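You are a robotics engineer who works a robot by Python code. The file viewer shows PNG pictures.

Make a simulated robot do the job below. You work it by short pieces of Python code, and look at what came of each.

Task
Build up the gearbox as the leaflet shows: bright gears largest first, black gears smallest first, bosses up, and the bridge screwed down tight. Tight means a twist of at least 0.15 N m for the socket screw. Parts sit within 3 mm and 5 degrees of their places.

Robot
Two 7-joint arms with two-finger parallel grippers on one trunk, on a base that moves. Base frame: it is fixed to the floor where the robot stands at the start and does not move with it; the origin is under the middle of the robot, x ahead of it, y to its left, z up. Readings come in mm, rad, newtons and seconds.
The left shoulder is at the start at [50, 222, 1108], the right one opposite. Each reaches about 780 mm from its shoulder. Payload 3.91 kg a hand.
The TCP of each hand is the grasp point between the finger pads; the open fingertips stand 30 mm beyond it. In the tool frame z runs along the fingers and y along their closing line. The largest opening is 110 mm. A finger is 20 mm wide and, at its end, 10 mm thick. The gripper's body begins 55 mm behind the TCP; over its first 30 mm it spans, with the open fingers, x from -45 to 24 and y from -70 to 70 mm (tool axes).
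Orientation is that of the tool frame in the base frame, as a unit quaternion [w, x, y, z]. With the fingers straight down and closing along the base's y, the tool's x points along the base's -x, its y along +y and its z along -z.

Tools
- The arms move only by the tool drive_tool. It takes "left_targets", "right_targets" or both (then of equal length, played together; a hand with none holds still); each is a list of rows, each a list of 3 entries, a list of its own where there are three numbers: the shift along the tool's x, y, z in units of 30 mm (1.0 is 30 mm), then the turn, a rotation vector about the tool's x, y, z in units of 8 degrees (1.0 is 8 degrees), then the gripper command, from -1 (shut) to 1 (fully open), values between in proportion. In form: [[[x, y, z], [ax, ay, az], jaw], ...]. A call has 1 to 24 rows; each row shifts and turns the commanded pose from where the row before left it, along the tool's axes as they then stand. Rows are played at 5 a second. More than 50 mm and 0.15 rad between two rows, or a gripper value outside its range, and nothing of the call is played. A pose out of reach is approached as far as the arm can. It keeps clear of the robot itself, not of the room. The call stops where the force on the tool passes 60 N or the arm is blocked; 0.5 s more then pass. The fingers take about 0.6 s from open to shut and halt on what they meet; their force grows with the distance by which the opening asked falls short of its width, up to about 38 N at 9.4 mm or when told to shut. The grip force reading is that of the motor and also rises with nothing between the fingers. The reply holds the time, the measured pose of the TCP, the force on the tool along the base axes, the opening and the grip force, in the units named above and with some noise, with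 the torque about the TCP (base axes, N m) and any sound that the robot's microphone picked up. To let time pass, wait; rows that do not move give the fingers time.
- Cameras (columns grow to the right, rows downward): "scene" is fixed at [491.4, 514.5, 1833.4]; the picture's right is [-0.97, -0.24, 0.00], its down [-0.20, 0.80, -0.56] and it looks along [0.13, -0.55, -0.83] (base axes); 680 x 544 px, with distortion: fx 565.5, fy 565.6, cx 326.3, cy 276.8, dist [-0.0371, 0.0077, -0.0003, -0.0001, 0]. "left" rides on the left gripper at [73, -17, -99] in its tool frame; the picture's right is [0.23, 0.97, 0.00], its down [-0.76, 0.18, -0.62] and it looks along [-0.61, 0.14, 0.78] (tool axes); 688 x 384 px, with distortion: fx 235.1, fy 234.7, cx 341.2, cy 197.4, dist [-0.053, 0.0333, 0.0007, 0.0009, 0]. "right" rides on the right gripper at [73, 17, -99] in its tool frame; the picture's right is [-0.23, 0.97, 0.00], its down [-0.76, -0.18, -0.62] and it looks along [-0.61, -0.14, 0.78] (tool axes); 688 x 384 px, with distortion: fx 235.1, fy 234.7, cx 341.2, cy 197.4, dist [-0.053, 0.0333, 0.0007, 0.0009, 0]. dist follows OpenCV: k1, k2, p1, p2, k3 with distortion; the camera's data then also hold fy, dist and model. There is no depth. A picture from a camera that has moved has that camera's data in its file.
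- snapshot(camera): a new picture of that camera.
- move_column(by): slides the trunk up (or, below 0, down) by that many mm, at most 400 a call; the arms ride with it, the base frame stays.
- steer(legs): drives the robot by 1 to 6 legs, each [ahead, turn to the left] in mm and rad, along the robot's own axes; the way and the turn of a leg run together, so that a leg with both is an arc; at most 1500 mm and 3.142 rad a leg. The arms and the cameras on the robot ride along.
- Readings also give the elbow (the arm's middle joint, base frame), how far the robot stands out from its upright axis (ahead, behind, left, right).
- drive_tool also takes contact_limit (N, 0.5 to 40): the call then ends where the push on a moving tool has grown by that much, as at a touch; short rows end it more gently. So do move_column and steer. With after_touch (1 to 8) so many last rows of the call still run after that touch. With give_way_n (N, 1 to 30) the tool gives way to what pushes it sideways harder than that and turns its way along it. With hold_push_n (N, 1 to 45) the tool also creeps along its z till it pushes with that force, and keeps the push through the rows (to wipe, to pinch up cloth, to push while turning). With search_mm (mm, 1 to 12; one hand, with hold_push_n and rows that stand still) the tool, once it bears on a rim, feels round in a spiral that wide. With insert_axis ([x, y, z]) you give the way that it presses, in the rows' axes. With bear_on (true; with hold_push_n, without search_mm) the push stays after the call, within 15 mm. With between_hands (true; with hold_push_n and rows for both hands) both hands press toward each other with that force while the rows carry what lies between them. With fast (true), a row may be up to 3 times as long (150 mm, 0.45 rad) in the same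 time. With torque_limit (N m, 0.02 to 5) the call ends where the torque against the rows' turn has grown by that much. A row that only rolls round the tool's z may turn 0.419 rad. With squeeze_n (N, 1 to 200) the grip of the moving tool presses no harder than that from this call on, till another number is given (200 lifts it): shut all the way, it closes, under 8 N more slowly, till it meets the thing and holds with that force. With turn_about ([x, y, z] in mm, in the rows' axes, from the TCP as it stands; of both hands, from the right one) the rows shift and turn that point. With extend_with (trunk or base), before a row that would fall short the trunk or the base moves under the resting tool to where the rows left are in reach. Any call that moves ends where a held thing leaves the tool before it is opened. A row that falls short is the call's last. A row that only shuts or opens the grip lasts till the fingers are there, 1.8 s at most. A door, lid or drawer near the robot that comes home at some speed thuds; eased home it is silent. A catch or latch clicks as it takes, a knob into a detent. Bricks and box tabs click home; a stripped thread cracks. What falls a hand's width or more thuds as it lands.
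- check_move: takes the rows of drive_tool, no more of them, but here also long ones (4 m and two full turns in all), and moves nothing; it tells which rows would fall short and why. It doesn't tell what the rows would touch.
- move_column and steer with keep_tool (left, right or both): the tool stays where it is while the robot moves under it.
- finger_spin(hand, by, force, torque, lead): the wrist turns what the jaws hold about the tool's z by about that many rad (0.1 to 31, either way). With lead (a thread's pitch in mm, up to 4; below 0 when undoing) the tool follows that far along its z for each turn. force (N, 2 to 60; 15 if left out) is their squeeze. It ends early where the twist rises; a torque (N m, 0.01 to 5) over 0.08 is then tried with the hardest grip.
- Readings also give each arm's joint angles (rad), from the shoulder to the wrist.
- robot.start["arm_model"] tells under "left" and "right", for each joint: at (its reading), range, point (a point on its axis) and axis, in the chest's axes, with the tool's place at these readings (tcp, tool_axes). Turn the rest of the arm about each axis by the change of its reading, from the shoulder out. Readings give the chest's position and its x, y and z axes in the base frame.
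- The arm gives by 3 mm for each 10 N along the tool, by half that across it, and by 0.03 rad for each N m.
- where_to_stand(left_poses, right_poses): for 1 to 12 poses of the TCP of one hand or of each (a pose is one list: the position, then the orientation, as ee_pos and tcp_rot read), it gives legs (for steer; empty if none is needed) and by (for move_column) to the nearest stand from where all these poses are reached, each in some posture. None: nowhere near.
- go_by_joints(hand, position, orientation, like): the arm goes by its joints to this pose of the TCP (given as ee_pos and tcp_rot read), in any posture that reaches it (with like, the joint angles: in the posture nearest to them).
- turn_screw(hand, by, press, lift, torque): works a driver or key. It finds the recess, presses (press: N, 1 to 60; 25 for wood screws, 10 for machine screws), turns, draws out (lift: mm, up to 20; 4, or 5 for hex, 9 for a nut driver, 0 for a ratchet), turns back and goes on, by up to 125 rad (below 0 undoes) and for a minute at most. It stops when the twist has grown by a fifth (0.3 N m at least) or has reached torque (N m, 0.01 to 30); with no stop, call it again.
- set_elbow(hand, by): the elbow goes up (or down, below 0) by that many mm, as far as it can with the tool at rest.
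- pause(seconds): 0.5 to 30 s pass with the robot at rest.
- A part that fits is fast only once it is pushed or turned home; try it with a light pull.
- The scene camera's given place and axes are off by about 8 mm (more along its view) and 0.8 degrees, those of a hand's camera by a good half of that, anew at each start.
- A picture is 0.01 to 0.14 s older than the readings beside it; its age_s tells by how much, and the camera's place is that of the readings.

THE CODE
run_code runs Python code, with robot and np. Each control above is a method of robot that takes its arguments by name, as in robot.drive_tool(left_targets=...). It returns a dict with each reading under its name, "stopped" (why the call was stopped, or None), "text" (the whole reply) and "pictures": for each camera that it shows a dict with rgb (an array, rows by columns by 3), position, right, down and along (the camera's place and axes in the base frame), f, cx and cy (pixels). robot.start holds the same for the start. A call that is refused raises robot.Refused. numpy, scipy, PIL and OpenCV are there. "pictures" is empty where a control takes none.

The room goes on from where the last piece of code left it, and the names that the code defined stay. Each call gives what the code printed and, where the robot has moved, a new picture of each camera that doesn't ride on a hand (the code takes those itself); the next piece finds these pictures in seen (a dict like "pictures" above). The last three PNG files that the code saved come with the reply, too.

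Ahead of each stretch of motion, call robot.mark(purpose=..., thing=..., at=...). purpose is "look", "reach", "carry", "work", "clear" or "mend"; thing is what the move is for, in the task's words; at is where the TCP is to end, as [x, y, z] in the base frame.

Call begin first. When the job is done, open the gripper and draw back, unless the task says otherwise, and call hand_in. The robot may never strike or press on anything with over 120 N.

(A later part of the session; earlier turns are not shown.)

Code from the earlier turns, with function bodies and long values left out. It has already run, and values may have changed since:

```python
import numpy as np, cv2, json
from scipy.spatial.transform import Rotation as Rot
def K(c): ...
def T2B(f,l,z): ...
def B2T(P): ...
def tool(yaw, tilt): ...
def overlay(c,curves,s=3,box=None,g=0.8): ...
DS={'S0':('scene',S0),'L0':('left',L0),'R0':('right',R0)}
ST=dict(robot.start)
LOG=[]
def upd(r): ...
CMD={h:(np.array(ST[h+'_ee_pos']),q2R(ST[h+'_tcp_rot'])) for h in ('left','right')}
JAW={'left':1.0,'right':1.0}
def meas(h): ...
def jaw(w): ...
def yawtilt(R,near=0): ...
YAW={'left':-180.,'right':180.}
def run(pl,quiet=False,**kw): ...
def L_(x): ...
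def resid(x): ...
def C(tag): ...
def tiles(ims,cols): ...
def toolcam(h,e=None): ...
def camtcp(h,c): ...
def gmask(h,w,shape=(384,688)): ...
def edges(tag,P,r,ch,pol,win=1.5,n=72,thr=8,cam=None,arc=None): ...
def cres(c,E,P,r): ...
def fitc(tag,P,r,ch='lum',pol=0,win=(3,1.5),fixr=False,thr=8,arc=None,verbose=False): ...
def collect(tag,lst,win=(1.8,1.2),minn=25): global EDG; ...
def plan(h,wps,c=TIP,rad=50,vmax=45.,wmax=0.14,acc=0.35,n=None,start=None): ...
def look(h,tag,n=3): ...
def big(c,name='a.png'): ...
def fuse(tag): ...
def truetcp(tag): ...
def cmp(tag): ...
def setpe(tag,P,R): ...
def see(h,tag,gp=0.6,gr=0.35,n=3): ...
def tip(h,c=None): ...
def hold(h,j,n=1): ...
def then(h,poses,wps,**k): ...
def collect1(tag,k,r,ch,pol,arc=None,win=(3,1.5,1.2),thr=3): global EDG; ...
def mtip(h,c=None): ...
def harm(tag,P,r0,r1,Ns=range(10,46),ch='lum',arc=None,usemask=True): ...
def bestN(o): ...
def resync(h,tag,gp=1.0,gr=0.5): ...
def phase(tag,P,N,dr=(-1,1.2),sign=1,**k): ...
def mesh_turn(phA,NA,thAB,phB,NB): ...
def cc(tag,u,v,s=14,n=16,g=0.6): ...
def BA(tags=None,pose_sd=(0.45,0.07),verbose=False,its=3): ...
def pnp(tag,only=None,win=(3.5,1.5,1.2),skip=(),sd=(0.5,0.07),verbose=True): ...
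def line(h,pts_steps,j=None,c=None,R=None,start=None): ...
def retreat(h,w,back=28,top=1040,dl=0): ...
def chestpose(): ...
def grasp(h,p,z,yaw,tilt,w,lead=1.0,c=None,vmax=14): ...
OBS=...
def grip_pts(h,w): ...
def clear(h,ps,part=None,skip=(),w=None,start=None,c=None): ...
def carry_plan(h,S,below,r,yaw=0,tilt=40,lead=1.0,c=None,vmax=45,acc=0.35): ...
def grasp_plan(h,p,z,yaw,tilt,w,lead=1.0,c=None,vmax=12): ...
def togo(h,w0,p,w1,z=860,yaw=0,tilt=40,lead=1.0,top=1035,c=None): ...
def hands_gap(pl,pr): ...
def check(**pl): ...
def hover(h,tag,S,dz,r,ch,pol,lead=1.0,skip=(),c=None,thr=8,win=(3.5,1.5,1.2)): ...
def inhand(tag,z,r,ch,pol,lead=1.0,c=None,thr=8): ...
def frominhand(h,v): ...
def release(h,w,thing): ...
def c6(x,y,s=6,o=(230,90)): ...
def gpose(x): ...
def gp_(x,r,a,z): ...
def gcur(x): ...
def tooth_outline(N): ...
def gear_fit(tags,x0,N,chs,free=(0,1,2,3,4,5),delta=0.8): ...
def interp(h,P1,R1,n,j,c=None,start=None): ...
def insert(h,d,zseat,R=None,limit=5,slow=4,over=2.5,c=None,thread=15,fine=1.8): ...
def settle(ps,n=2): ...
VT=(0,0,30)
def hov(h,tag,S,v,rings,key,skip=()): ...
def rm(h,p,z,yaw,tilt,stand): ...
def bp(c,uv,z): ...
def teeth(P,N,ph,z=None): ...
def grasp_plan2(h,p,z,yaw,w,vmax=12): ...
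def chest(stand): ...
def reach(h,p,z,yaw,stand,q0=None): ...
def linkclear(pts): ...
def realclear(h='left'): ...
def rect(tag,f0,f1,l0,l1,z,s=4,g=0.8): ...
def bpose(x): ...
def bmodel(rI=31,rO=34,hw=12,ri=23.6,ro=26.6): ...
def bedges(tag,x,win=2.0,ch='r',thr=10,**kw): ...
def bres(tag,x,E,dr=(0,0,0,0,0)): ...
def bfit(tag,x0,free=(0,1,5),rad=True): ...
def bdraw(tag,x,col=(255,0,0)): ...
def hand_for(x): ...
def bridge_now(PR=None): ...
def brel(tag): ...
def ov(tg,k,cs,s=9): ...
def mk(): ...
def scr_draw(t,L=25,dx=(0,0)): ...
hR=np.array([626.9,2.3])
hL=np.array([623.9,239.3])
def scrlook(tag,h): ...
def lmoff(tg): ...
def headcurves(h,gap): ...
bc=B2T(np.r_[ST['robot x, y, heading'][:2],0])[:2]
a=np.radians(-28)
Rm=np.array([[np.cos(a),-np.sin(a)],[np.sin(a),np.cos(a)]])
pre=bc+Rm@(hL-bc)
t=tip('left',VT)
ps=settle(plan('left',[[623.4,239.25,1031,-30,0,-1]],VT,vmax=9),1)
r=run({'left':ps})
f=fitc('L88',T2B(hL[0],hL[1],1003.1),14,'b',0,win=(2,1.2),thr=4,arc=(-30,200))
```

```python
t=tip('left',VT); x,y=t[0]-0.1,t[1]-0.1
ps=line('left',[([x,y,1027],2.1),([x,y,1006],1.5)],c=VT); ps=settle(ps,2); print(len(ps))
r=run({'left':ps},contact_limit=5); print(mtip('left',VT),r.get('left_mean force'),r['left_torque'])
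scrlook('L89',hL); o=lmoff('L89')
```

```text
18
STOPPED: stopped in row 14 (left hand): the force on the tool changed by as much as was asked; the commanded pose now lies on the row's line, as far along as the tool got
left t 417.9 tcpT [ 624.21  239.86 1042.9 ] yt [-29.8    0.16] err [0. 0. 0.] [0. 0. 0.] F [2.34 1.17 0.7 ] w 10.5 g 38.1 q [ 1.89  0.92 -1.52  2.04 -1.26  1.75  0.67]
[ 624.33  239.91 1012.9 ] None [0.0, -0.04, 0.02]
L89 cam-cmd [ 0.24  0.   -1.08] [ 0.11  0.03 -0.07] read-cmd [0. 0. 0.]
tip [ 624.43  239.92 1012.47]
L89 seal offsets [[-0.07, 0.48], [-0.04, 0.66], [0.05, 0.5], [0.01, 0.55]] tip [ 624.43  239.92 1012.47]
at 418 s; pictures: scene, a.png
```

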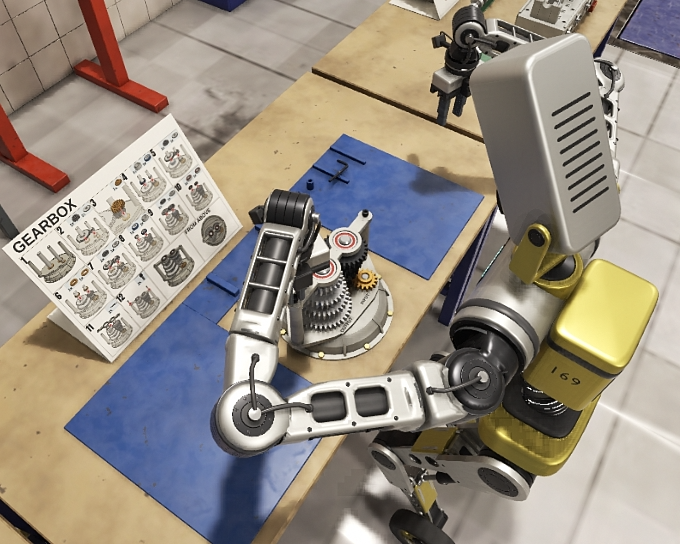

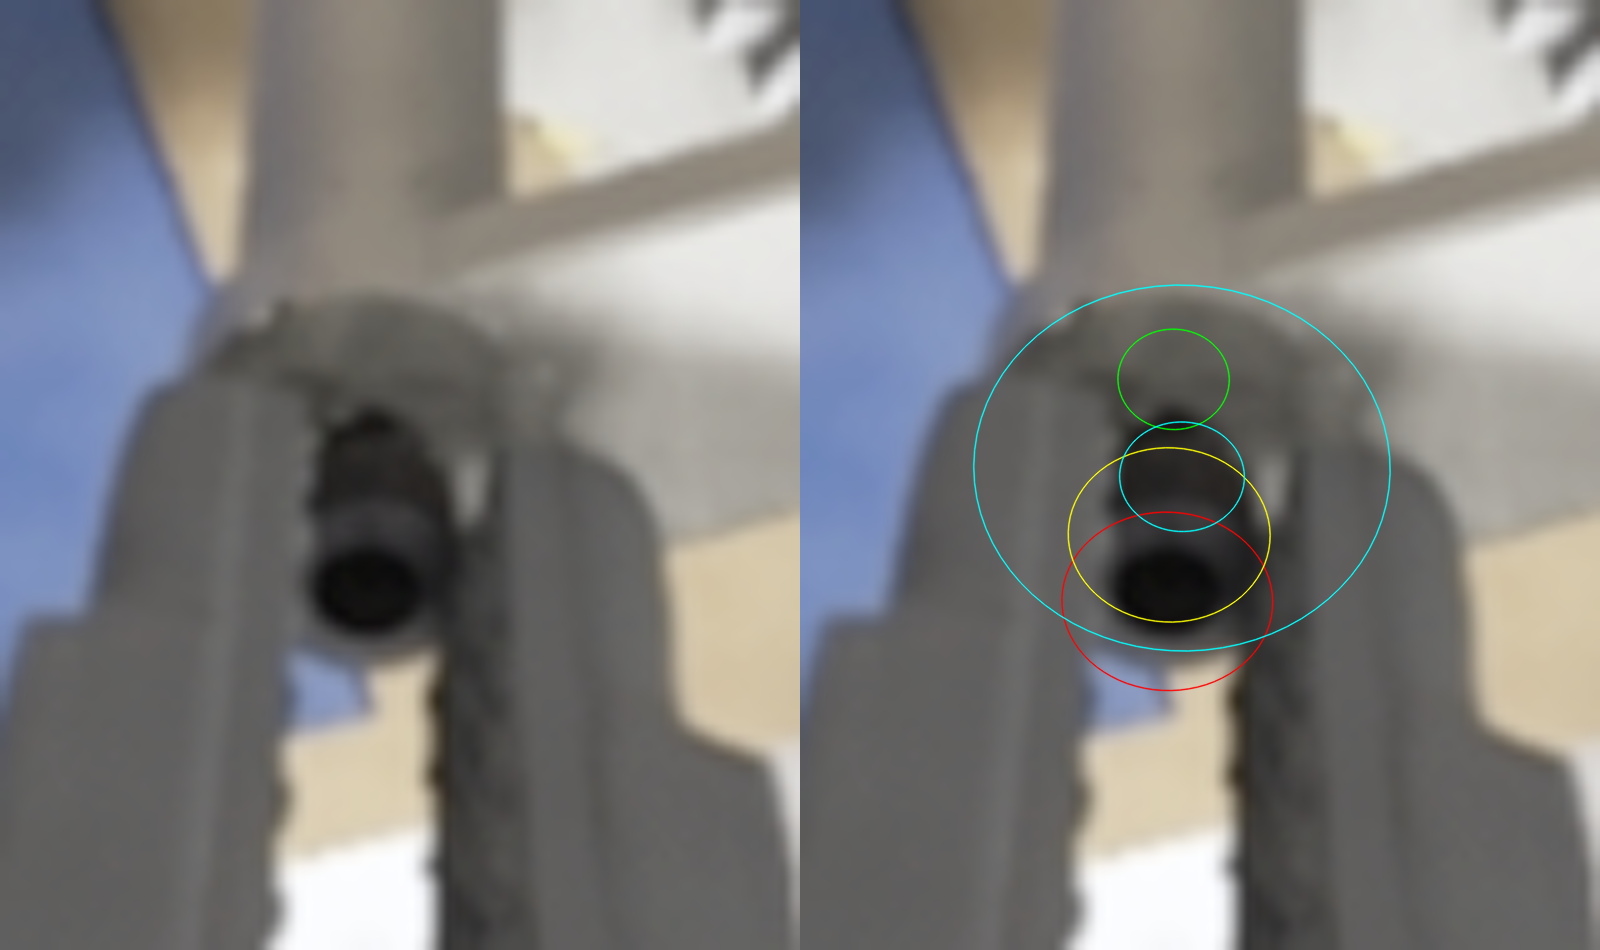

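```python
robot.mark(purpose='work',thing='second socket screw',at=L_(T2B(hL[0],hL[1],1034.3)))
def spin(**k):
    q0=ST['left_joint angles'][6]
    r=upd(robot.finger_spin(hand='left',**k)); print('\n'.join(l for l in r['text'].split('\n') if not l.startswith(('right','trunk','robot x','stands','chest'))))
    CMD['left']=meas('left'); YAW['left']=yawtilt(CMD['left'][1],YAW['left']+np.degrees(ST['left_joint angles'][6]-q0))[0]; JAW['left']=jaw(ST['left_gripper_width'])
    print(mtip('left',VT),YAW['left']); return r
r=spin(by=12.6,force=15,lead=2.3)
def gaplook(tag,h,gaps=(0,2,4,5.5)):
    see('left',tag,gp=0.8); o=lmoff(tag); hh=h+o.mean(0) if len(o) else h; print('hole',hh)
    tiles([overlay(C(tag),headcurves(hh,g)[:4],9,(305,130,375,205),.45) for g in gaps],2).save('a.png')
gaplook('L90',hL)
```

```text
time_s: 453.2
left_ee_pos: [668.9, 12.0, 1040.7]
left_tcp_rot: [0.005, 0.441, 0.898, -0.003]
left_contact_force: [0.4, -0.1, 0.2]
left_mean force: [0.21, -0.28, -0.14]
left_torque: [0.01, 0.0, 0.0]
left_gripper_width: 18.9
left_grip_force: 0.0
left_joint angles: [1.494, 0.85, -1.037, 2.046, -1.395, 2.009, -2.447]
left_elbow: [657.4, 271.9, 1103.8]
fingers rolled: 12.601
strokes: 5
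[ 624.73  239.84 1010.7 ] -212.31083265013595
L90 cam-cmd [ 0.07  0.03 -0.61] [0.05 0.03 0.02] read-cmd [0. 0. 0.]
L90 seal offsets [[1.4, -1.11], [1.14, -0.62], [1.47, -0.35], [1.4, -0.32]] tip [ 624.76  239.86 1010.46]
hole [625.25 238.7 ]
at 453 s; pictures: scene, a.png
```

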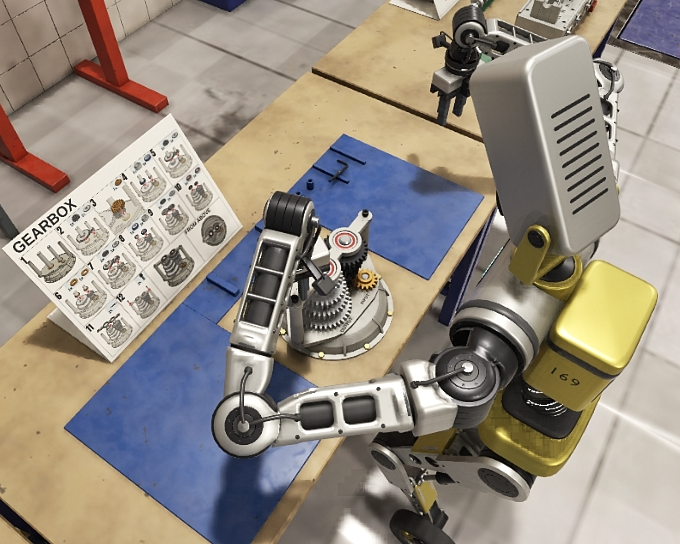

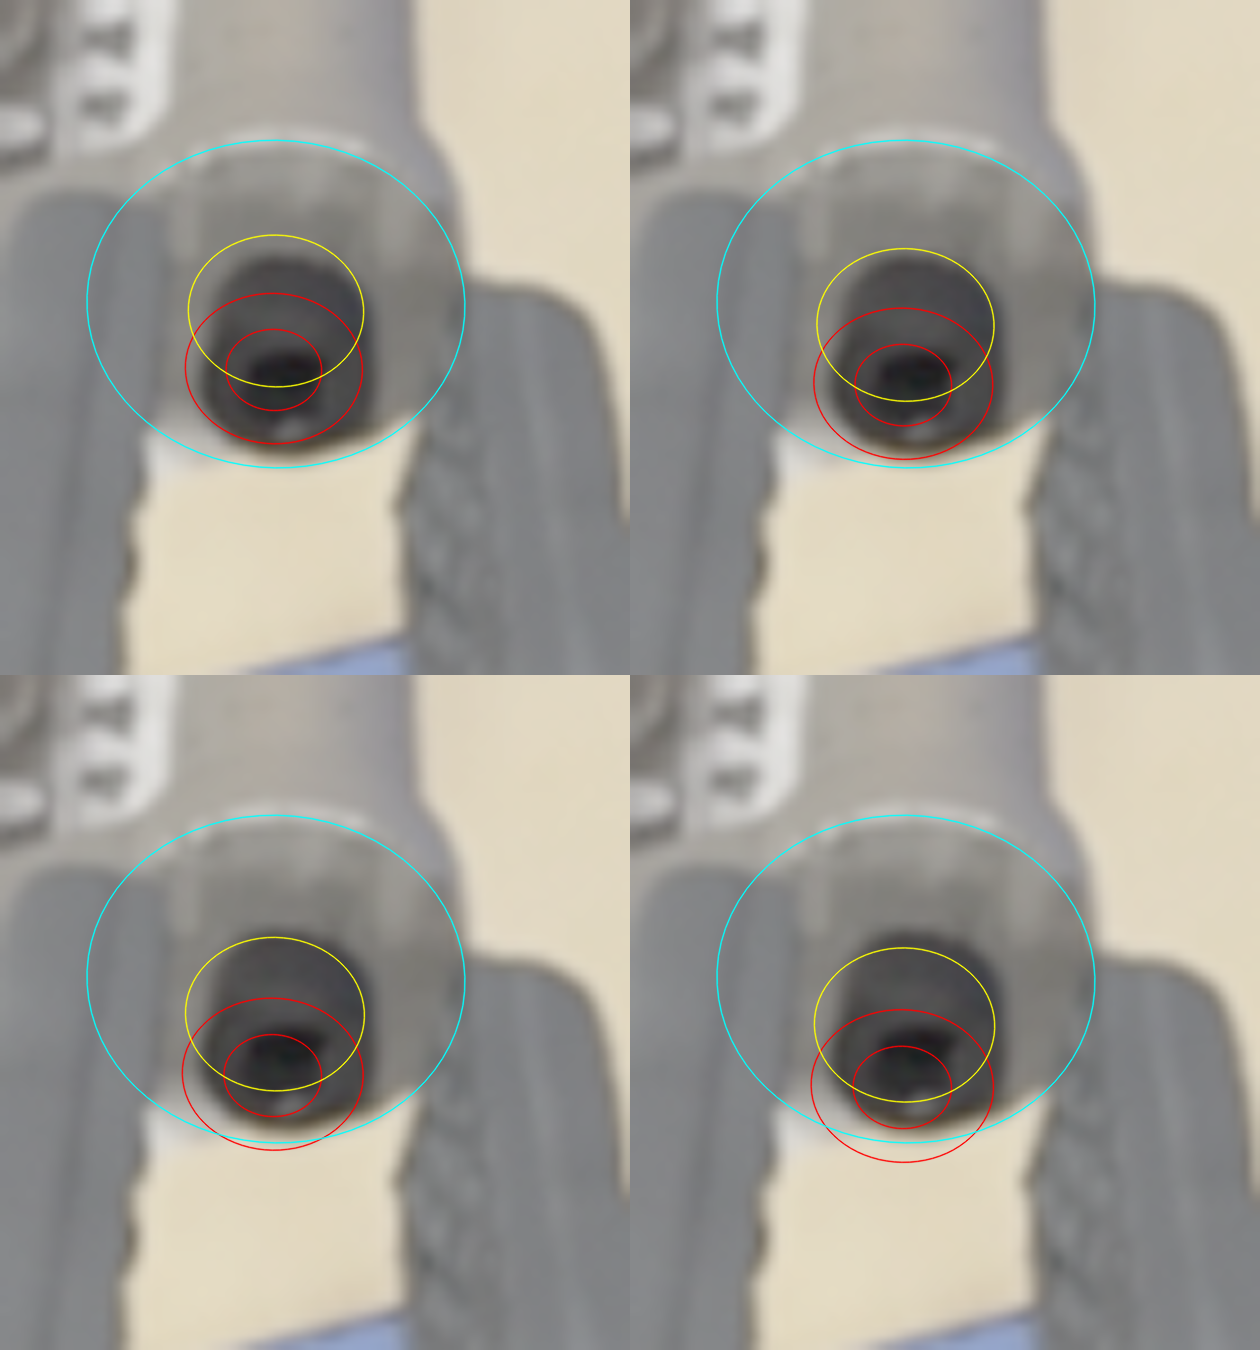

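```python
t=tip('left',VT)
r=run({'left':line('left',[([t[0],t[1],t[2]-1.8],3)],c=VT)})
r=spin(by=28,force=15,lead=1.25,torque=0.3)
gaplook('L91',hL,gaps=(-1,0,1,2))
```

```text
left t 453.8 tcpT [ 624.29  239.35 1038.3 ] yt [-212.31   -0.67] err [-0.2  -0.71 -0.35] [-0.01 -0.   -0.  ] F [0.26 0.73 0.3 ] w 18.9 g 0.0 q [ 1.52  0.86 -1.07  2.05 -1.39  1.98 -2.45]
time_s: 514.4
left_ee_pos: [668.9, 12.4, 1034.0]
left_tcp_rot: [0.008, 0.529, 0.849, -0.008]
left_contact_force: [-0.6, 0.4, 0.1]
left_mean force: [-0.08, 0.17, 0.29]
left_torque: [0.0, -0.01, 0.05]
left_gripper_width: 19.9
left_grip_force: 0.1
left_joint angles: [1.461, 0.853, -1.005, 2.054, -1.408, 2.009, -2.653]
left_elbow: [658.0, 278.4, 1092.6]
fingers rolled: 19.024
strokes: 7
[ 624.69  239.86 1004.01] -223.8561395970184
L91 cam-cmd [-0.24 -0.5   0.6 ] [-0.01 -0.04 -0.03] read-cmd [0. 0. 0.]
L91 seal offsets [[0.97, -0.87], [1.05, -0.71]] tip [ 624.59  239.66 1004.25]
hole [624.91 238.51]
at 514 s; pictures: scene, a.png
```

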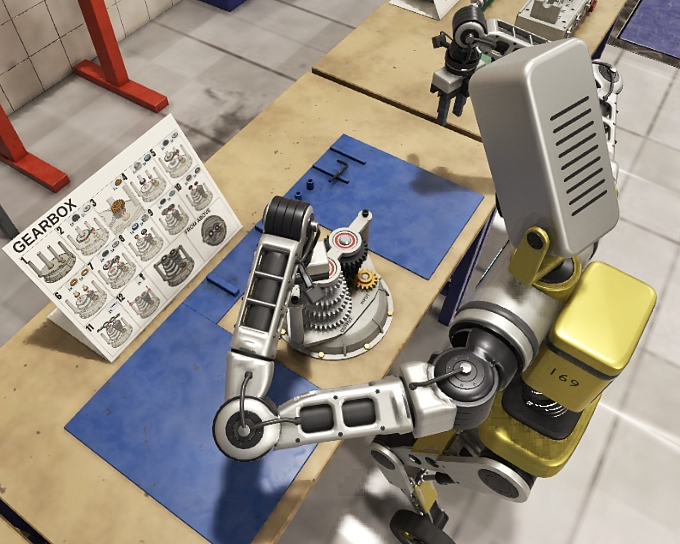

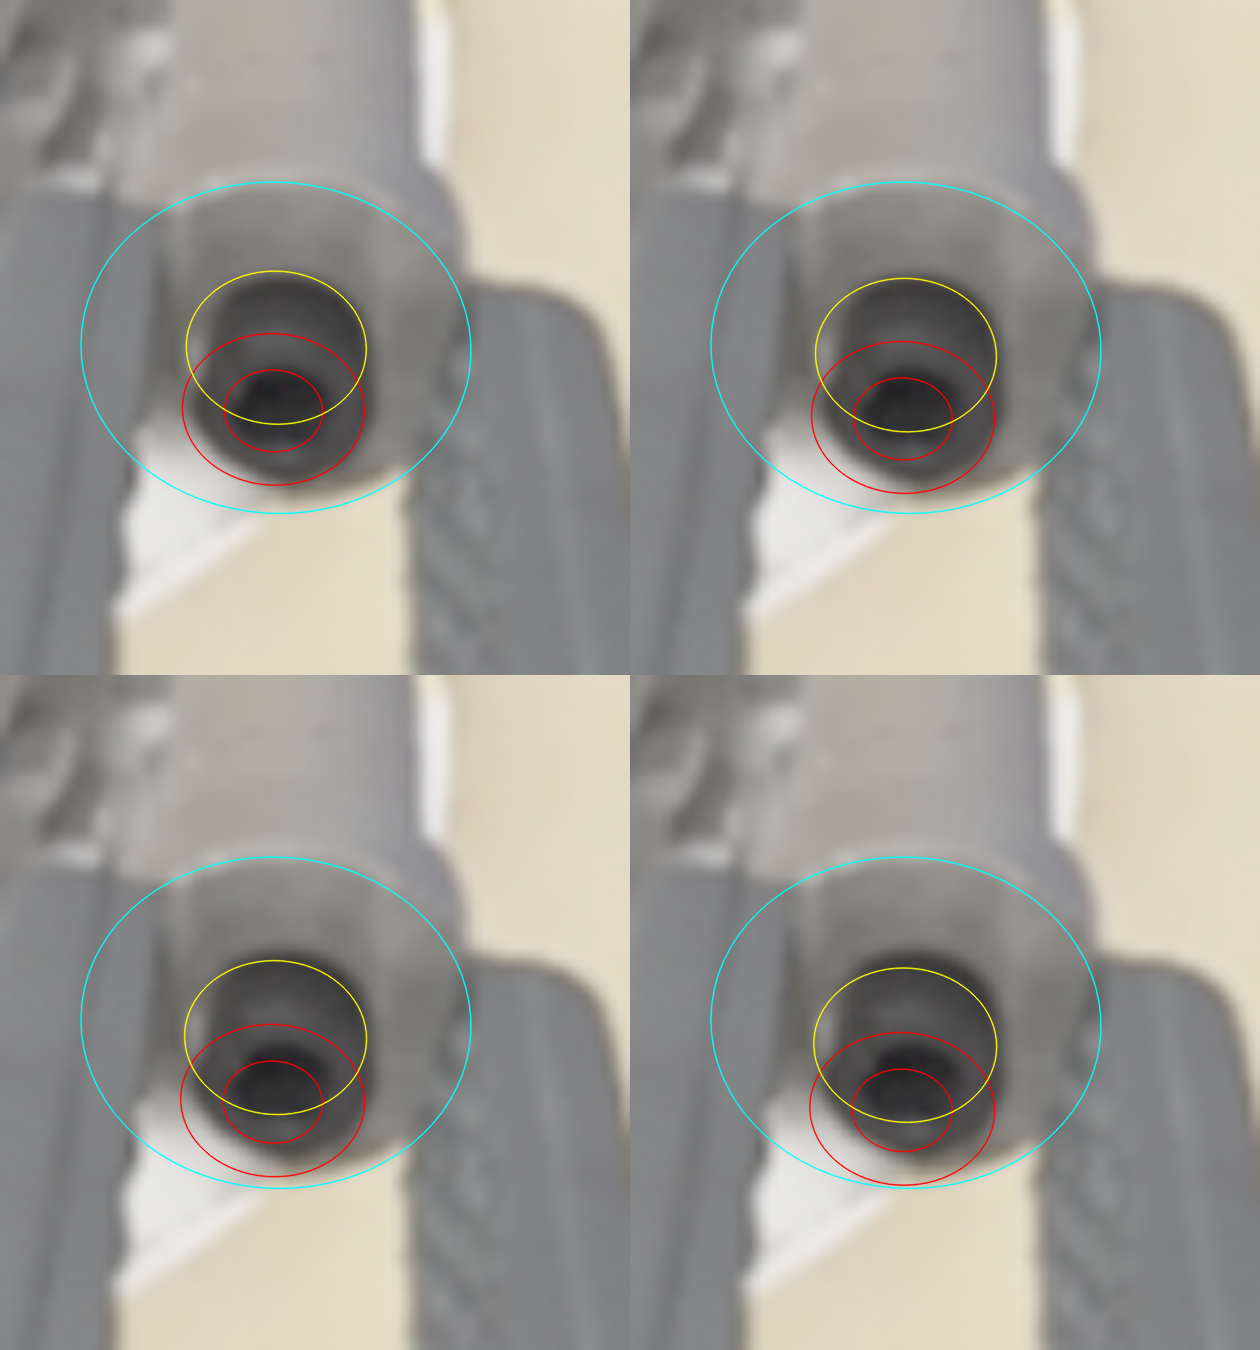

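```python
print(LOG[-1]['text']); print({k:v for k,v in LOG[-1].items() if k not in ('text',) and not k.startswith(('left_','right_'))})
```

```text
time_s: 514.4
left_ee_pos: [668.9, 12.4, 1034.0]
left_tcp_rot: [0.008, 0.529, 0.849, -0.008]
left_contact_force: [-0.6, 0.4, 0.1]
left_mean force: [-0.08, 0.17, 0.29]
left_torque: [0.0, -0.01, 0.05]
left_gripper_width: 19.9
left_grip_force: 0.1
left_joint angles: [1.461, 0.853, -1.005, 2.054, -1.408, 2.009, -2.653]
left_elbow: [658.0, 278.4, 1092.6]
right_ee_pos: [465.5, -534.6, 1038.6]
right_tcp_rot: [0.002, 0.948, -0.318, -0.002]
right_contact_force: [0.3, 0.2, -1.0]
right_mean force: [-0.04, 0.12, 0.11]
right_torque: [0.03, 0.04, 0.04]
right_gripper_width: 39.8
right_grip_force: 0.0
right_joint angles: [1.85, 1.306, -1.484, 1.806, -1.41, 1.904, 0.791]
right_elbow: [196.0, -552.7, 1132.2]
trunk travel left (down, up): [-350.0, 133.0]
robot x, y, heading: [252.8, -31.8, -0.391]
stands out: [481.0, 293.0, 505.0, 565.0]
chest position: [253.7, -31.8, 1105.1]
chest axes: [[0.9263, -0.3768, 0.0], [0.3768, 0.9263, 0.0], [0.0, 0.0, 1.0]]
fingers rolled: 19.024
strokes: 7
{'stopped': None, 'time_s': 514.4, 'trunk travel left (down, up)': [-350.0, 133.0], 'robot x, y, heading': [252.8, -31.8, -0.391], 'stands out': [481.0, 293.0, 505.0, 565.0], 'chest position': [253.7, -31.8, 1105.1], 'chest axes': [[0.9263, -0.3768, 0.0], [0.3768, 0.9263, 0.0], [0.0, 0.0, 1.0]], 'fingers rolled': 19.024, 'strokes': 7}
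at 514 s; pictures: none, as the robot has not moved
```

```python
def rollback(yaw1,xy,z,j):
    y0=YAW['left']; out=[(T2B(xy[0],xy[1],z)-tool(y0,0)@np.array(VT,float),tool(y0,0),j,y0)]
    n=int(np.ceil(abs(np.radians(yaw1-y0))/0.40))
    for k in range(1,n+1):
        y=y0+(yaw1-y0)*k/n; out.append((out[0][0],tool(y,0),j,y))
    return out
t=tip('left',VT); print(t,yawtilt(CMD['left'][1],YAW['left']))
ps=rollback(-20,(624.5,239.7),t[2]+0.8,jaw(20))
if check(left=ps):
    r=run({'left':ps})
    r=spin(by=9,force=15,lead=1.25,torque=0.25)
    gaplook('L92',hL,gaps=(-1,0,1,2))
```

```text
[ 624.59  239.66 1004.25] (np.float64(-223.8598876065809), np.float64(-1.2670617391557693))
every row is in reach
left t 516.8 tcpT [ 624.64  240.12 1034.4 ] yt [-19.88  -0.03] err [ 0.14  0.42 -0.65] [-0.23  0.11  0.12] F [ 0.44  0.26 -0.2 ] w 19.9 g 0.0 q [ 1.91  0.93 -1.55  2.04 -1.25  1.73  0.84]
STOPPED: it turns too hard, or the strokes slip, at about 0.16 N m
time_s: 549.6
left_ee_pos: [669.1, 11.9, 1034.0]
left_tcp_rot: [0.003, -0.053, 0.999, 0.0]
left_contact_force: [-0.2, 0.2, 0.2]
left_mean force: [0.04, 0.01, -0.08]
left_torque: [0.03, 0.04, 0.0]
left_gripper_width: 20.4
left_grip_force: 0.1
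left_joint angles: [1.522, 0.862, -1.091, 2.047, -1.393, 1.977, -1.436]
left_elbow: [657.2, 271.0, 1108.9]
fingers rolled: 5.061
strokes: 5
stopped: it turns too hard, or the strokes slip, at about 0.16 N m
[ 624.84  240.1  1004.  ] -153.9263166198835
L92 cam-cmd [0.17 0.69 0.27] [ 0.1   0.05 -0.  ] read-cmd [0. 0. 0.]
L92 seal offsets [[1.15, 0.55], [1.1, 0.56]] tip [ 624.91  240.38 1004.11]
hole [625.02 239.86]
at 550 s; pictures: scene, a.png
```

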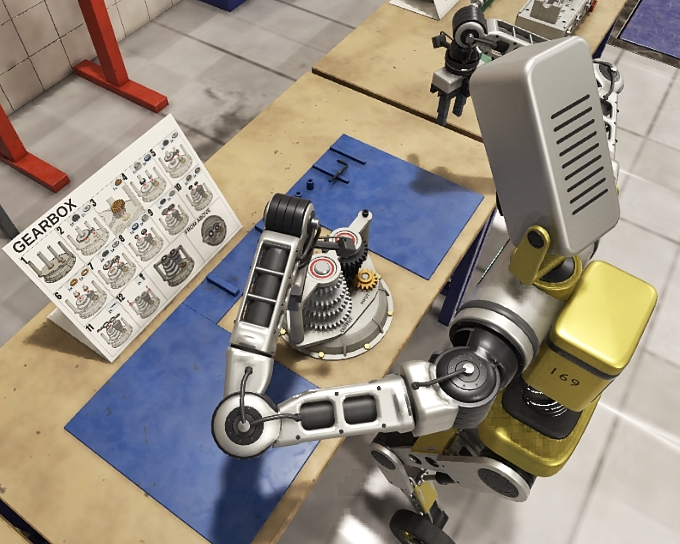

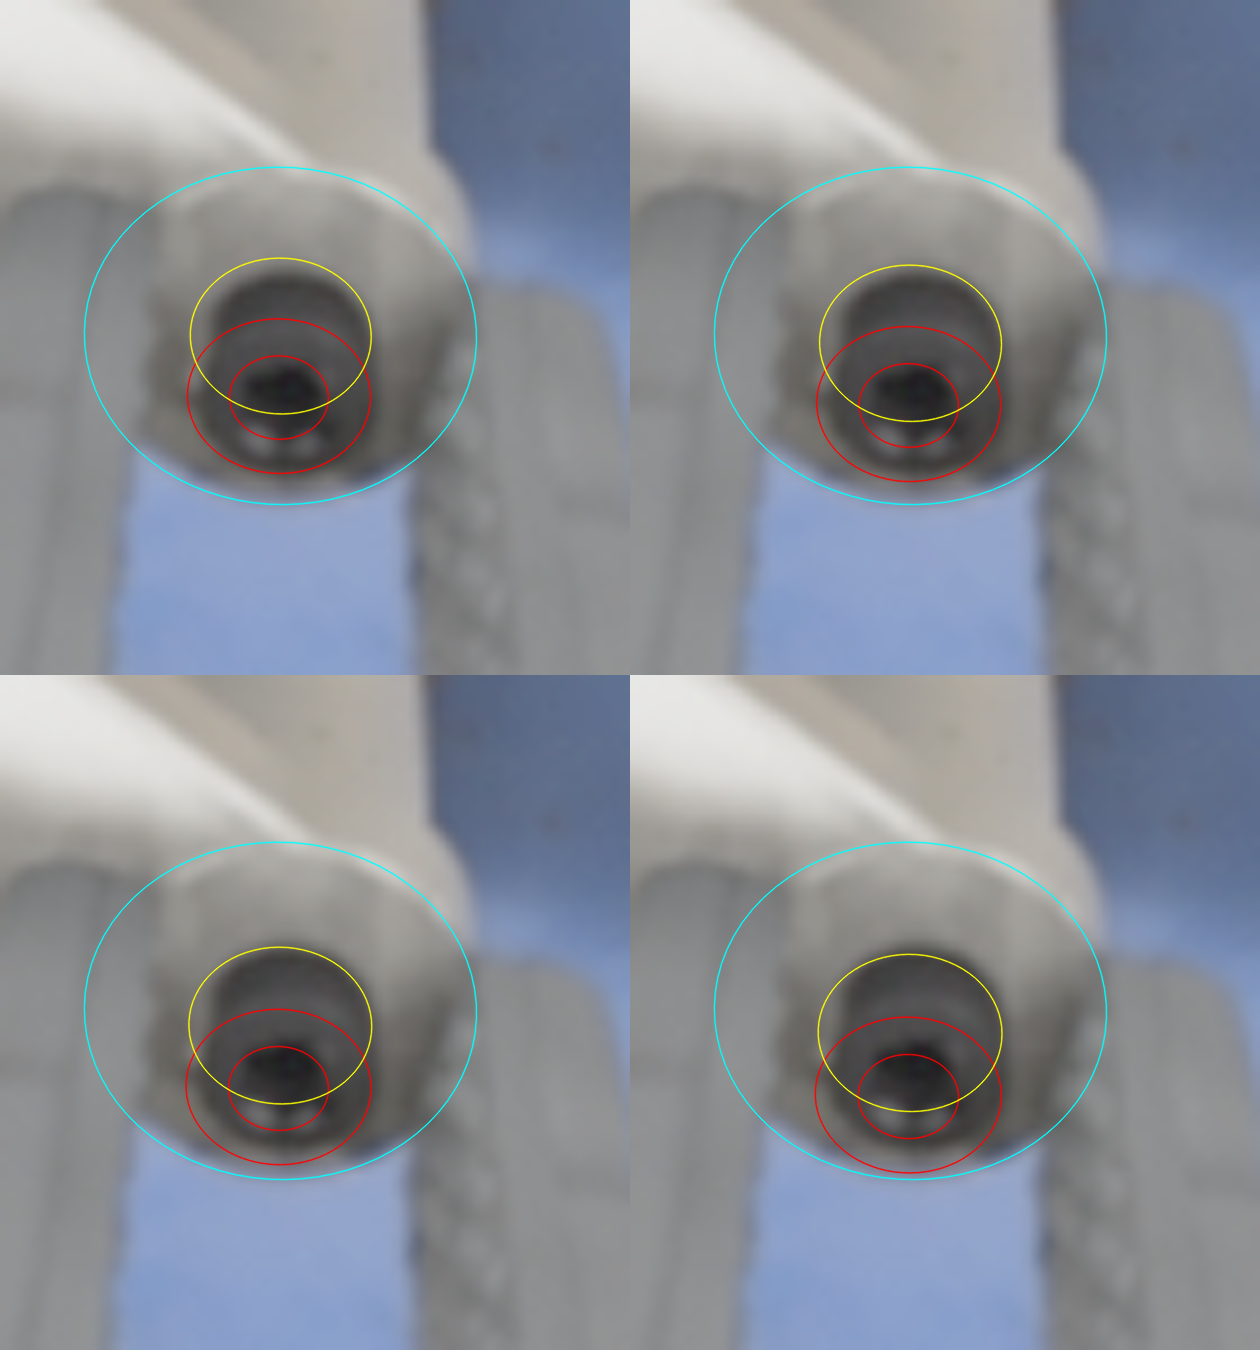

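```python
r=run({'left':hold('left',-1.,2)},squeeze_n=200); print(r['left_torque'])
def twist(ang,step=0.08,limit=0.3,tail=2):
    P,R=CMD['left']; n=int(round(ang/step)); out=[(P,R@Rot.from_rotvec([0,0,step*k]).as_matrix(),-1.,YAW['left']-np.degrees(step*k)) for k in range(1,n+1)]
    y0=yawtilt(meas('left')[1],YAW['left'])[0]
    r=run({'left':out+[out[-1]]*tail},torque_limit=limit); YAW['left']=yawtilt(CMD['left'][1],YAW['left'])[0]
    print('turned',round(y0-yawtilt(meas('left')[1],YAW['left'])[0],1),'deg; torque',r['left_torque'],r.get('heard')); return r
r=twist(0.8)
```

```text
left t 550.4 tcpT [ 624.68  240.03 1034.  ] yt [-153.93   -0.34] err [-0.07 -0.28 -0.11] [-0.01 -0.01  0.  ] F [-0.09 -0.35 -0.2 ] w 11.3 g 38.4 q [ 1.52  0.86 -1.09  2.05 -1.39  1.98 -1.44]
[0.03, 0.04, 0.06]
left t 554.5 tcpT [ 623.88  239.31 1034.  ] yt [-199.88   -0.29] err [-0.87 -0.99 -0.11] [-0.38  0.08 -0.12] F [ 0.69 -2.2  -0.1 ] w 12.2 g 38.0 q [ 1.76  0.92 -1.37  2.05 -1.31  1.82 -2.27]
turned 46.0 deg; torque [-0.04, 0.02, 0.07] None
at 555 s; pictures: scene
```

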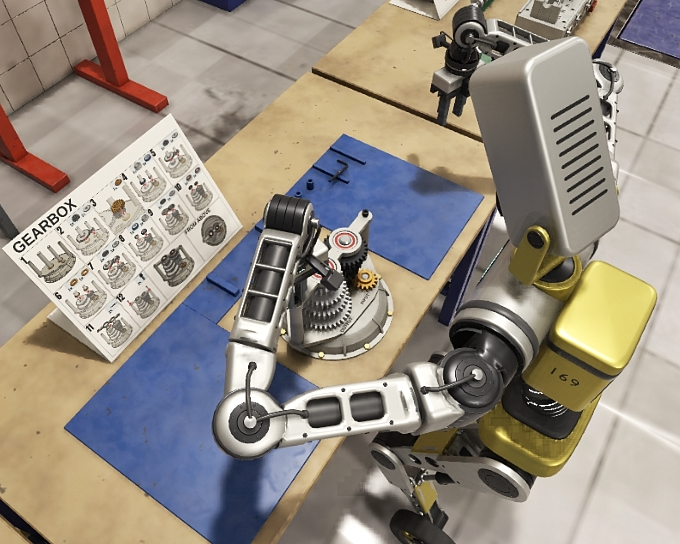

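```python
t=tip('left',VT); print(t,YAW['left'])
r=run({'left':hold('left',jaw(20),1)},quiet=True)
r=run({'left':rollback(YAW['left']+97,(624.6,240.0),t[2],jaw(20))[1:]+[]},quiet=True)
r=run({'left':hold('left',-1.,2)}); print(r['left_torque'])
r=twist(0.6,step=0.06,limit=0.22,tail=0)
```

```text
[ 624.91  240.38 1004.11] -199.76242944150712
left t 557.3 tcpT [ 623.72  239.15 1034.1 ] yt [-102.46   -0.06] err [-0.88 -0.85 -0.01] [0.08 0.09 0.3 ] F [-0.46  0.68  0.2 ] w 11.3 g 37.6 q [ 1.87  0.92 -1.5   2.04 -1.27  1.76 -0.59]
[0.01, 0.01, 0.0]
left t 562.0 tcpT [ 624.24  239.76 1034.1 ] yt [-136.46    0.  ] err [-0.36 -0.24 -0.01] [0.   0.   0.68] F [ 0.84  0.62 -0.3 ] w 11.9 g 37.9 q [ 1.84  0.92 -1.46  2.04 -1.28  1.78 -1.18]
turned 34.0 deg; torque [0.0, 0.03, 0.2] None
at 562 s; pictures: scene
```

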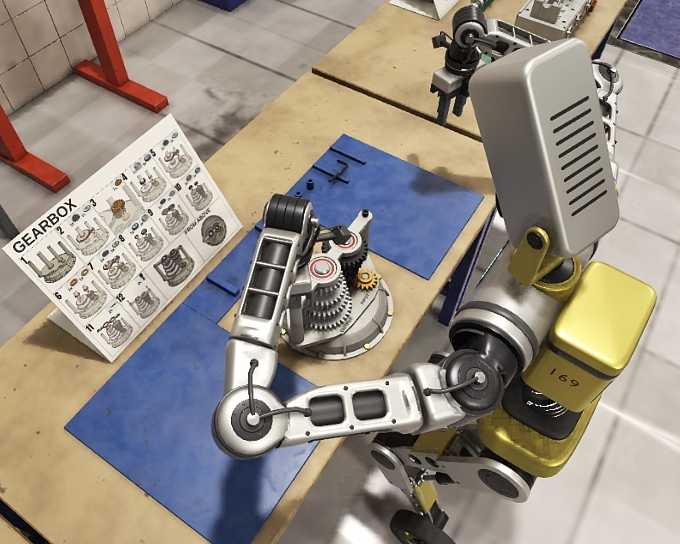

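```python
tq=[]
for k in range(4):
    r=upd(robot.pause(seconds=0.5)); tq.append(r['left_torque'][2]); print(r['left_torque'],r['left_mean force'],r['left_gripper_width'],round(yawtilt(meas('left')[1],YAW['left'])[0],2))
print(np.mean(tq))
print('idle noise',np.round([np.mean([l['right_torque'][2] for l in LOG[-40:]]),np.std([l['right_torque'][2] for l in LOG[-40:]])],3))
```

```text
[0.0, 0.01, 0.1] [-0.28, -0.06, 0.02] 11.9 -136.82
[-0.03, 0.01, 0.07] [0.24, -0.09, -0.15] 11.9 -136.93
[-0.04, -0.03, 0.06] [0.06, -0.16, 0.18] 11.9 -136.93
[0.01, 0.05, 0.08] [-0.16, -0.23, -0.13] 11.9 -136.93
0.0775
idle noise [0.01 0.02]
at 564 s; pictures: scene
```

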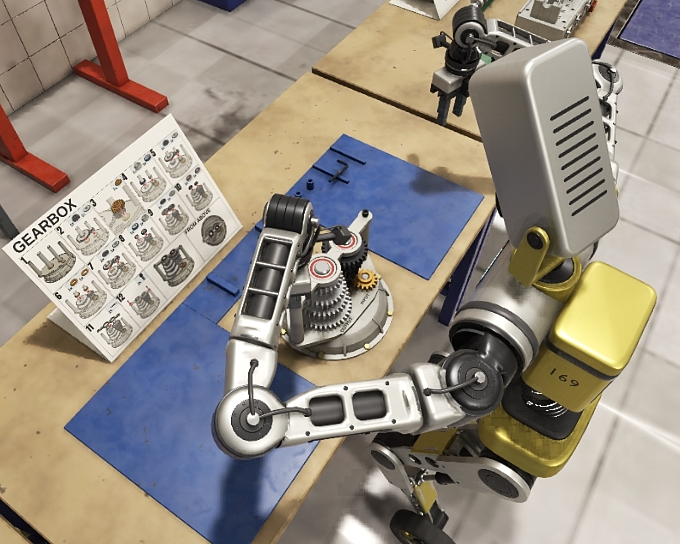

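```python
import inspect
print(YAW, JAW, hR, hL, tip('left',VT), mtip('left',VT) if True else None)
```

```text
{'left': np.float64(-137.1398971493565), 'right': np.float64(-17.08697296204349)} {'left': -1.0, 'right': -0.2727272727272727} [626.9   2.3] [623.9 239.3] [ 624.6   240.   1004.11] [ 624.24  239.76 1004.1 ]
at 564 s; pictures: none, as the robot has not moved
```

```python
robot.mark(purpose='work',thing='left bridge screw',at=[float(v) for v in CMD['left'][0]])
r=twist(1.2,step=0.2,limit=0.15,tail=0)
print(r['text'][:600]); print(YAW, mtip('left',VT))
```

```text
STOPPED: stopped in row 6 (left hand): the torque grew by the amount asked; the commanded pose is now the measured one
left t 566.5 tcpT [ 623.88  239.31 1034.1 ] yt [-193.46   -0.07] err [0. 0. 0.] [0. 0. 0.] F [ 0.54 -0.02 -0.2 ] w 11.8 g 37.7 q [ 1.75  0.92 -1.37  2.04 -1.31  1.82 -2.16]
turned 56.5 deg; torque [-0.03, 0.01, -0.01] None
time_s: 566.5
left_ee_pos: [668.1, 11.5, 1034.1]
left_tcp_rot: [0.0, 0.288, 0.958, -0.002]
left_contact_force: [0.5, -0.2, -0.2]
left_torque: [-0.03, 0.01, -0.01]
left_gripper_width: 11.8
left_grip_force: 37.7
left_joint angles: [1.754, 0.915, -1.37, 2.044, -1.306, 1.822, -2.162]
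left_elbow: [648.8, 286.4, 1146.3]
right_ee_pos: [465.5, -534.7, 1038.6]
right_tcp_rot: [0.002, 0.948, -0.318, -0.002]
right_contact_force: [-0.4, -0.5, -0.3]
right_torque: [0.03, 0.01, -0.01]
right_gripper_width: 39.8
right_grip_force: 0.1
right_joint angles: [1.845, 1.307, -1.482, 1.808, -1.412, 1.901, 0.791]
right_
{'left': np.float64(-193.46444674220396), 'right': np.float64(-17.08697296204349)} [ 623.88  239.19 1004.1 ]
at 567 s; pictures: scene
```

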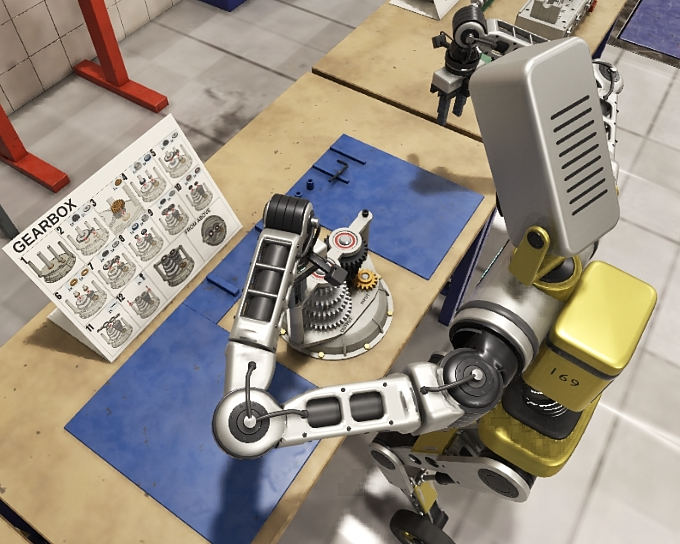

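```python
for i,r in enumerate(LOG[-60:]):
    t=r['text']
    extra=[l for l in t.split('\n') if not l.startswith(('right_','left_','trunk','robot x','stands','chest','time_s'))]
    print(i-60, r.get('time_s'), np.round(r['left_joint angles'][6],2), r['left_gripper_width'], np.round(B2T(np.array(r['left_ee_pos'])),1), extra)
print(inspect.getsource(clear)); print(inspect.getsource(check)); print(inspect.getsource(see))
```

```text
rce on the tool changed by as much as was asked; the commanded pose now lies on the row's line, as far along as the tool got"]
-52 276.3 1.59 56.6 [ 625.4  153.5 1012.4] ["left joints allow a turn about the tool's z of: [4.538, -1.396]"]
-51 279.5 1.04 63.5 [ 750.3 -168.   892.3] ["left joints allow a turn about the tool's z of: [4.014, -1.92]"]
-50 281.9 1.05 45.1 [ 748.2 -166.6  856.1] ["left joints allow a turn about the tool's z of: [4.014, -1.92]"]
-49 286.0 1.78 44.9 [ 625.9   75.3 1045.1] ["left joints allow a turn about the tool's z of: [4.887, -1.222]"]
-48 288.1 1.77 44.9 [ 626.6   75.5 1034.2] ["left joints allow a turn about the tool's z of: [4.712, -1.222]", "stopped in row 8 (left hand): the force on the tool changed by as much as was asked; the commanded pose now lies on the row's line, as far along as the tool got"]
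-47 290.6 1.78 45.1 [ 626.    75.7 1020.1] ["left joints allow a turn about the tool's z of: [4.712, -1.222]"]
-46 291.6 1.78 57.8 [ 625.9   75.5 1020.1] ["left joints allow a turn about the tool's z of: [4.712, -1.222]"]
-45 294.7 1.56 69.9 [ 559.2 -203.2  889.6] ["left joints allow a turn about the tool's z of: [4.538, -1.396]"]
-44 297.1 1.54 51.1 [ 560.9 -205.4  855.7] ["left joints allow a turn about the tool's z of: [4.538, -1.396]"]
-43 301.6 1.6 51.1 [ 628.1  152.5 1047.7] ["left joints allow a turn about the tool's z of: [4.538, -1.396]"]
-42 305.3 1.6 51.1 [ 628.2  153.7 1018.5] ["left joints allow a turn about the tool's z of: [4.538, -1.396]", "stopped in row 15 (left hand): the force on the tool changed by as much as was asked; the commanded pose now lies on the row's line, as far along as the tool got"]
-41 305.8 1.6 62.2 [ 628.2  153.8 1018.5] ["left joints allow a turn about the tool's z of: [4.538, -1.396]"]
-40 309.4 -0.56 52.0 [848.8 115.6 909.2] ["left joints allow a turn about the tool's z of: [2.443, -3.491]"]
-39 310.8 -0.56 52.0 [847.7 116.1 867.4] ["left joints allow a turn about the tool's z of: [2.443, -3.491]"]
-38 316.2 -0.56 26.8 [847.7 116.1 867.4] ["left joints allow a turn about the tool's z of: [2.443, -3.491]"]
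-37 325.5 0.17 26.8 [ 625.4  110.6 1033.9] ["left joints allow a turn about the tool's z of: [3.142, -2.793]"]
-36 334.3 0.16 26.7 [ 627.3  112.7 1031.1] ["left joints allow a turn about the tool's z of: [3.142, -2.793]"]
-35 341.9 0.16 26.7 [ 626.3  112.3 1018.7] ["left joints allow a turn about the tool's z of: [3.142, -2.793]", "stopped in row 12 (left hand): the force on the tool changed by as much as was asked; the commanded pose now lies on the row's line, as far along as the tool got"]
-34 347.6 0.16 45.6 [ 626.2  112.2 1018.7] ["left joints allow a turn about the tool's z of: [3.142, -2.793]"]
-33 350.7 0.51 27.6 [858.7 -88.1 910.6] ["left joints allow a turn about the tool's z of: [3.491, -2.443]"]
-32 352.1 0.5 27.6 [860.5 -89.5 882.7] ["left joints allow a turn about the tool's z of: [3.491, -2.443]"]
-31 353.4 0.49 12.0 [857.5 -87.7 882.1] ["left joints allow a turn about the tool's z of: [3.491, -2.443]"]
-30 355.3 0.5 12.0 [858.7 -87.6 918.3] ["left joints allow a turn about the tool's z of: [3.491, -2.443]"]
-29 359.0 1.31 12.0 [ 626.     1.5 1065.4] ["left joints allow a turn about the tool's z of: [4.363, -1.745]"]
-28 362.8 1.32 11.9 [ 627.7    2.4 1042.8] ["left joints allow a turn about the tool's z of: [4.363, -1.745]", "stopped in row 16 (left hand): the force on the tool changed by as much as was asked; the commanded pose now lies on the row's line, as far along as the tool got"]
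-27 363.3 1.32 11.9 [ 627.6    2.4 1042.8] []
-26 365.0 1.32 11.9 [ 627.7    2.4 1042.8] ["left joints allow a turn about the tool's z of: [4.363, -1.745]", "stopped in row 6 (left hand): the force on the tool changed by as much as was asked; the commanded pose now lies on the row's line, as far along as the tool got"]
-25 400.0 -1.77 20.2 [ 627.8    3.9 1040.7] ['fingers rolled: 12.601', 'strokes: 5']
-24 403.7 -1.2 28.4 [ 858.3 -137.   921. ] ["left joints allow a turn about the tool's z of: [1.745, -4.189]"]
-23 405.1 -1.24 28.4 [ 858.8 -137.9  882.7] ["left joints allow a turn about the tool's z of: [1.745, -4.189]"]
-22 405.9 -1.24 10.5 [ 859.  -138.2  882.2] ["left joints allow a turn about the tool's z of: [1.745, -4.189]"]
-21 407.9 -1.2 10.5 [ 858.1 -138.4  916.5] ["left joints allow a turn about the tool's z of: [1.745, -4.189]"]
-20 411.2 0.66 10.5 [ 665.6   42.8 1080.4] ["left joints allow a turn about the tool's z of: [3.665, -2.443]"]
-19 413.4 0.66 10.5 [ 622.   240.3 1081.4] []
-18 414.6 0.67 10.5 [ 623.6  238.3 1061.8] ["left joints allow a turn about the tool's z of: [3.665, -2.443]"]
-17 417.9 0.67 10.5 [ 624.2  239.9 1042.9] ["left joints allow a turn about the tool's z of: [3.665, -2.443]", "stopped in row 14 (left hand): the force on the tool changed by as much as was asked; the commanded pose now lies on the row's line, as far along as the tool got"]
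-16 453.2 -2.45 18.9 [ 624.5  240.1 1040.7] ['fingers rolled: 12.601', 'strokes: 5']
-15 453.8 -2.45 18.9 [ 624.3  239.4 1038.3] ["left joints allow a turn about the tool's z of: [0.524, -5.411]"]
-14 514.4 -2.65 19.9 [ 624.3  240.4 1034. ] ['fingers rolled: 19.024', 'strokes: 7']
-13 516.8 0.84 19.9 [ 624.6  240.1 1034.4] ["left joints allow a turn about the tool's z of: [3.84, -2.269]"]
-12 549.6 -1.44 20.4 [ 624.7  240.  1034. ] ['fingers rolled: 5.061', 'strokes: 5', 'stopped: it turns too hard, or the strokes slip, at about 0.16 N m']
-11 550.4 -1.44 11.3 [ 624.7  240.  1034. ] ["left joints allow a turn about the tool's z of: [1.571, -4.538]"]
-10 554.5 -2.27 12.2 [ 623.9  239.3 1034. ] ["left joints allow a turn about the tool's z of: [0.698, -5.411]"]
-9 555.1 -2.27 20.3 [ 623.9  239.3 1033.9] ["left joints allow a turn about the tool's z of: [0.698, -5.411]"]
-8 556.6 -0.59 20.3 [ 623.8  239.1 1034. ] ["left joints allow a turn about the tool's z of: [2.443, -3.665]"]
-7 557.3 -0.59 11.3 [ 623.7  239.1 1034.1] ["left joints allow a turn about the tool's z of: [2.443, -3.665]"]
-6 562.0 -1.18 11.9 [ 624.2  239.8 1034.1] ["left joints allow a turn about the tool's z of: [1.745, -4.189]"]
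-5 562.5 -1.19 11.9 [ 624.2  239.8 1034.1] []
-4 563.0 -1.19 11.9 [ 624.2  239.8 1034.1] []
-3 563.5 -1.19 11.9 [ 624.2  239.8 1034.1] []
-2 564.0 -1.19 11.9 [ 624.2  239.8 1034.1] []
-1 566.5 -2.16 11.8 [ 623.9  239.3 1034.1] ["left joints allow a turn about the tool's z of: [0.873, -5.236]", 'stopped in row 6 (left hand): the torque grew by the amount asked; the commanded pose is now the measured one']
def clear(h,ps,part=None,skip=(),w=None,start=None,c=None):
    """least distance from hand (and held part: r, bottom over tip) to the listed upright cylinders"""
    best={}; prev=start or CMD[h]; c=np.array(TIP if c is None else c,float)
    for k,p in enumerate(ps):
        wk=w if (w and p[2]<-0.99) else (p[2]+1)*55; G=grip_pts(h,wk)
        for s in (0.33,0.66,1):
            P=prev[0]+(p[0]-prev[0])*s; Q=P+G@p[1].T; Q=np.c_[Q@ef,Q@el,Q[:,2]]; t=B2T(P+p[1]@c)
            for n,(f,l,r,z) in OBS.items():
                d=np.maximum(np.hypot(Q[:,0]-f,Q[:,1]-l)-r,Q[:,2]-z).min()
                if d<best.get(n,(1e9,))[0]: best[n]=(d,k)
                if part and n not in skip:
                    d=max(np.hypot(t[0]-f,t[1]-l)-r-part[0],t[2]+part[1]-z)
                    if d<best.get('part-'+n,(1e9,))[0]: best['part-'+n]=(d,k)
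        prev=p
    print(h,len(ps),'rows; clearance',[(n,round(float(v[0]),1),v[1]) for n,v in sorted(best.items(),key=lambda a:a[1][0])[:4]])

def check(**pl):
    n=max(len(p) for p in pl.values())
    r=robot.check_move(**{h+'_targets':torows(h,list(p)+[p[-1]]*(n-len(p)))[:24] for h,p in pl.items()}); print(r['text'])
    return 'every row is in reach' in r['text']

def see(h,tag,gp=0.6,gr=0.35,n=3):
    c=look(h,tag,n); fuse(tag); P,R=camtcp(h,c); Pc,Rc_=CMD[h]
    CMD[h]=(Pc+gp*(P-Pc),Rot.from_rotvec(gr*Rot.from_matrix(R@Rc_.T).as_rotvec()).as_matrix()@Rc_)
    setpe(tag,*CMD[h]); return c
at 567 s; pictures: none, as the robot has not moved
```

```python
print(OBS)
t0=tip('left',VT); print(t0)
j20=jaw(21)
ps=hold('left',j20,2)
ps2=plan('left',[[t0[0],t0[1],1042,YAW['left']+12,0,j20],[627.4,2.8,1042,-62,0,j20],[627.4,2.8,1022,-55,0,j20]],VT,rad=14,vmax=35)
ps_all=ps+ps2
clear('left',ps_all,c=VT); print(len(ps_all)); check(left=ps_all)
for p in ps2: print(np.round(B2T(p[0]+p[1]@np.array(VT,float)),1), round(p[3],1))
```

```text
{'postL': [623.9, 239.3, 11, 991.2], 'postR': [626.9, 2.3, 11, 991.2], 'shaftO': [625.1, 153.3, 13.6, 1007.2], 'shaftI': [626.1, 75.2, 10.7, 1007.2], 'base': [625.5, 132, 128, 871], 'W1': [625.1, 153.3, 60, 888.5], 'idler': [586, 55.4, 27, 896], 'blueL': [625.1, 153.3, 28, 908], 'B2': [626.1, 75.2, 31.5, 920], 'W2': [625.1, 153.3, 52.5, 920], 'B3': [626.1, 75.2, 37.5, 956], 'W3': [625.1, 153.3, 46.5, 956], 'blueR': [626.1, 75.2, 28, 969], 'sleeveA': [625.1, 153.3, 19.1, 969], 'B4': [626.1, 75.2, 45, 990], 'W4': [625.1, 153.3, 39, 990], 'redS': [626.1, 75.2, 23, 1001], 'redL': [625.1, 153.3, 26, 1001], 'brA': [625.5, 2.3, 14, 1003.2], 'brB': [625.5, 75.2, 31, 1003.2], 'brC': [625.5, 153.3, 34, 1003.2], 'brD': [625.5, 239.3, 14, 1003.2], 'scrR':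 [626.9, 2.3, 6.5, 1016]}
[ 623.88  239.19 1004.1 ]
left 22 rows; clearance [('brD', 0.9, 0), ('scrR', 7.4, 21), ('postL', 12.8, 0), ('brA', 18.8, 21)]
22
every row is in reach
[ 623.9  239.2 1009.7] -191.7
[ 623.9  239.2 1026.4] -186.4
[ 624.   232.7 1040.6] -178.6
[ 624.2  218.2 1042. ] -170.9
[ 624.4  202.8 1042. ] -163.1
[ 624.7  187.4 1042. ] -155.3
[ 624.9  172.1 1042. ] -147.5
[ 625.1  156.7 1042. ] -139.8
[ 625.3  141.3 1042. ] -132.0
[ 625.6  125.9 1042. ] -124.2
[ 625.8  110.6 1042. ] -116.5
[ 626.    95.2 1042. ] -108.7
[ 626.3   79.8 1042. ] -100.9
[ 626.5   64.4 1042. ] -93.2
[ 626.7   49.1 1042. ] -85.4
[ 626.9   33.7 1042. ] -77.6
[ 627.2   18.3 1042. ] -69.8
[ 627.4    5.8 1037.9] -62.1
[ 627.4    2.8 1027.1] -56.8
[ 627.4    2.8 1022. ] -55.0
at 567 s; pictures: scene
```

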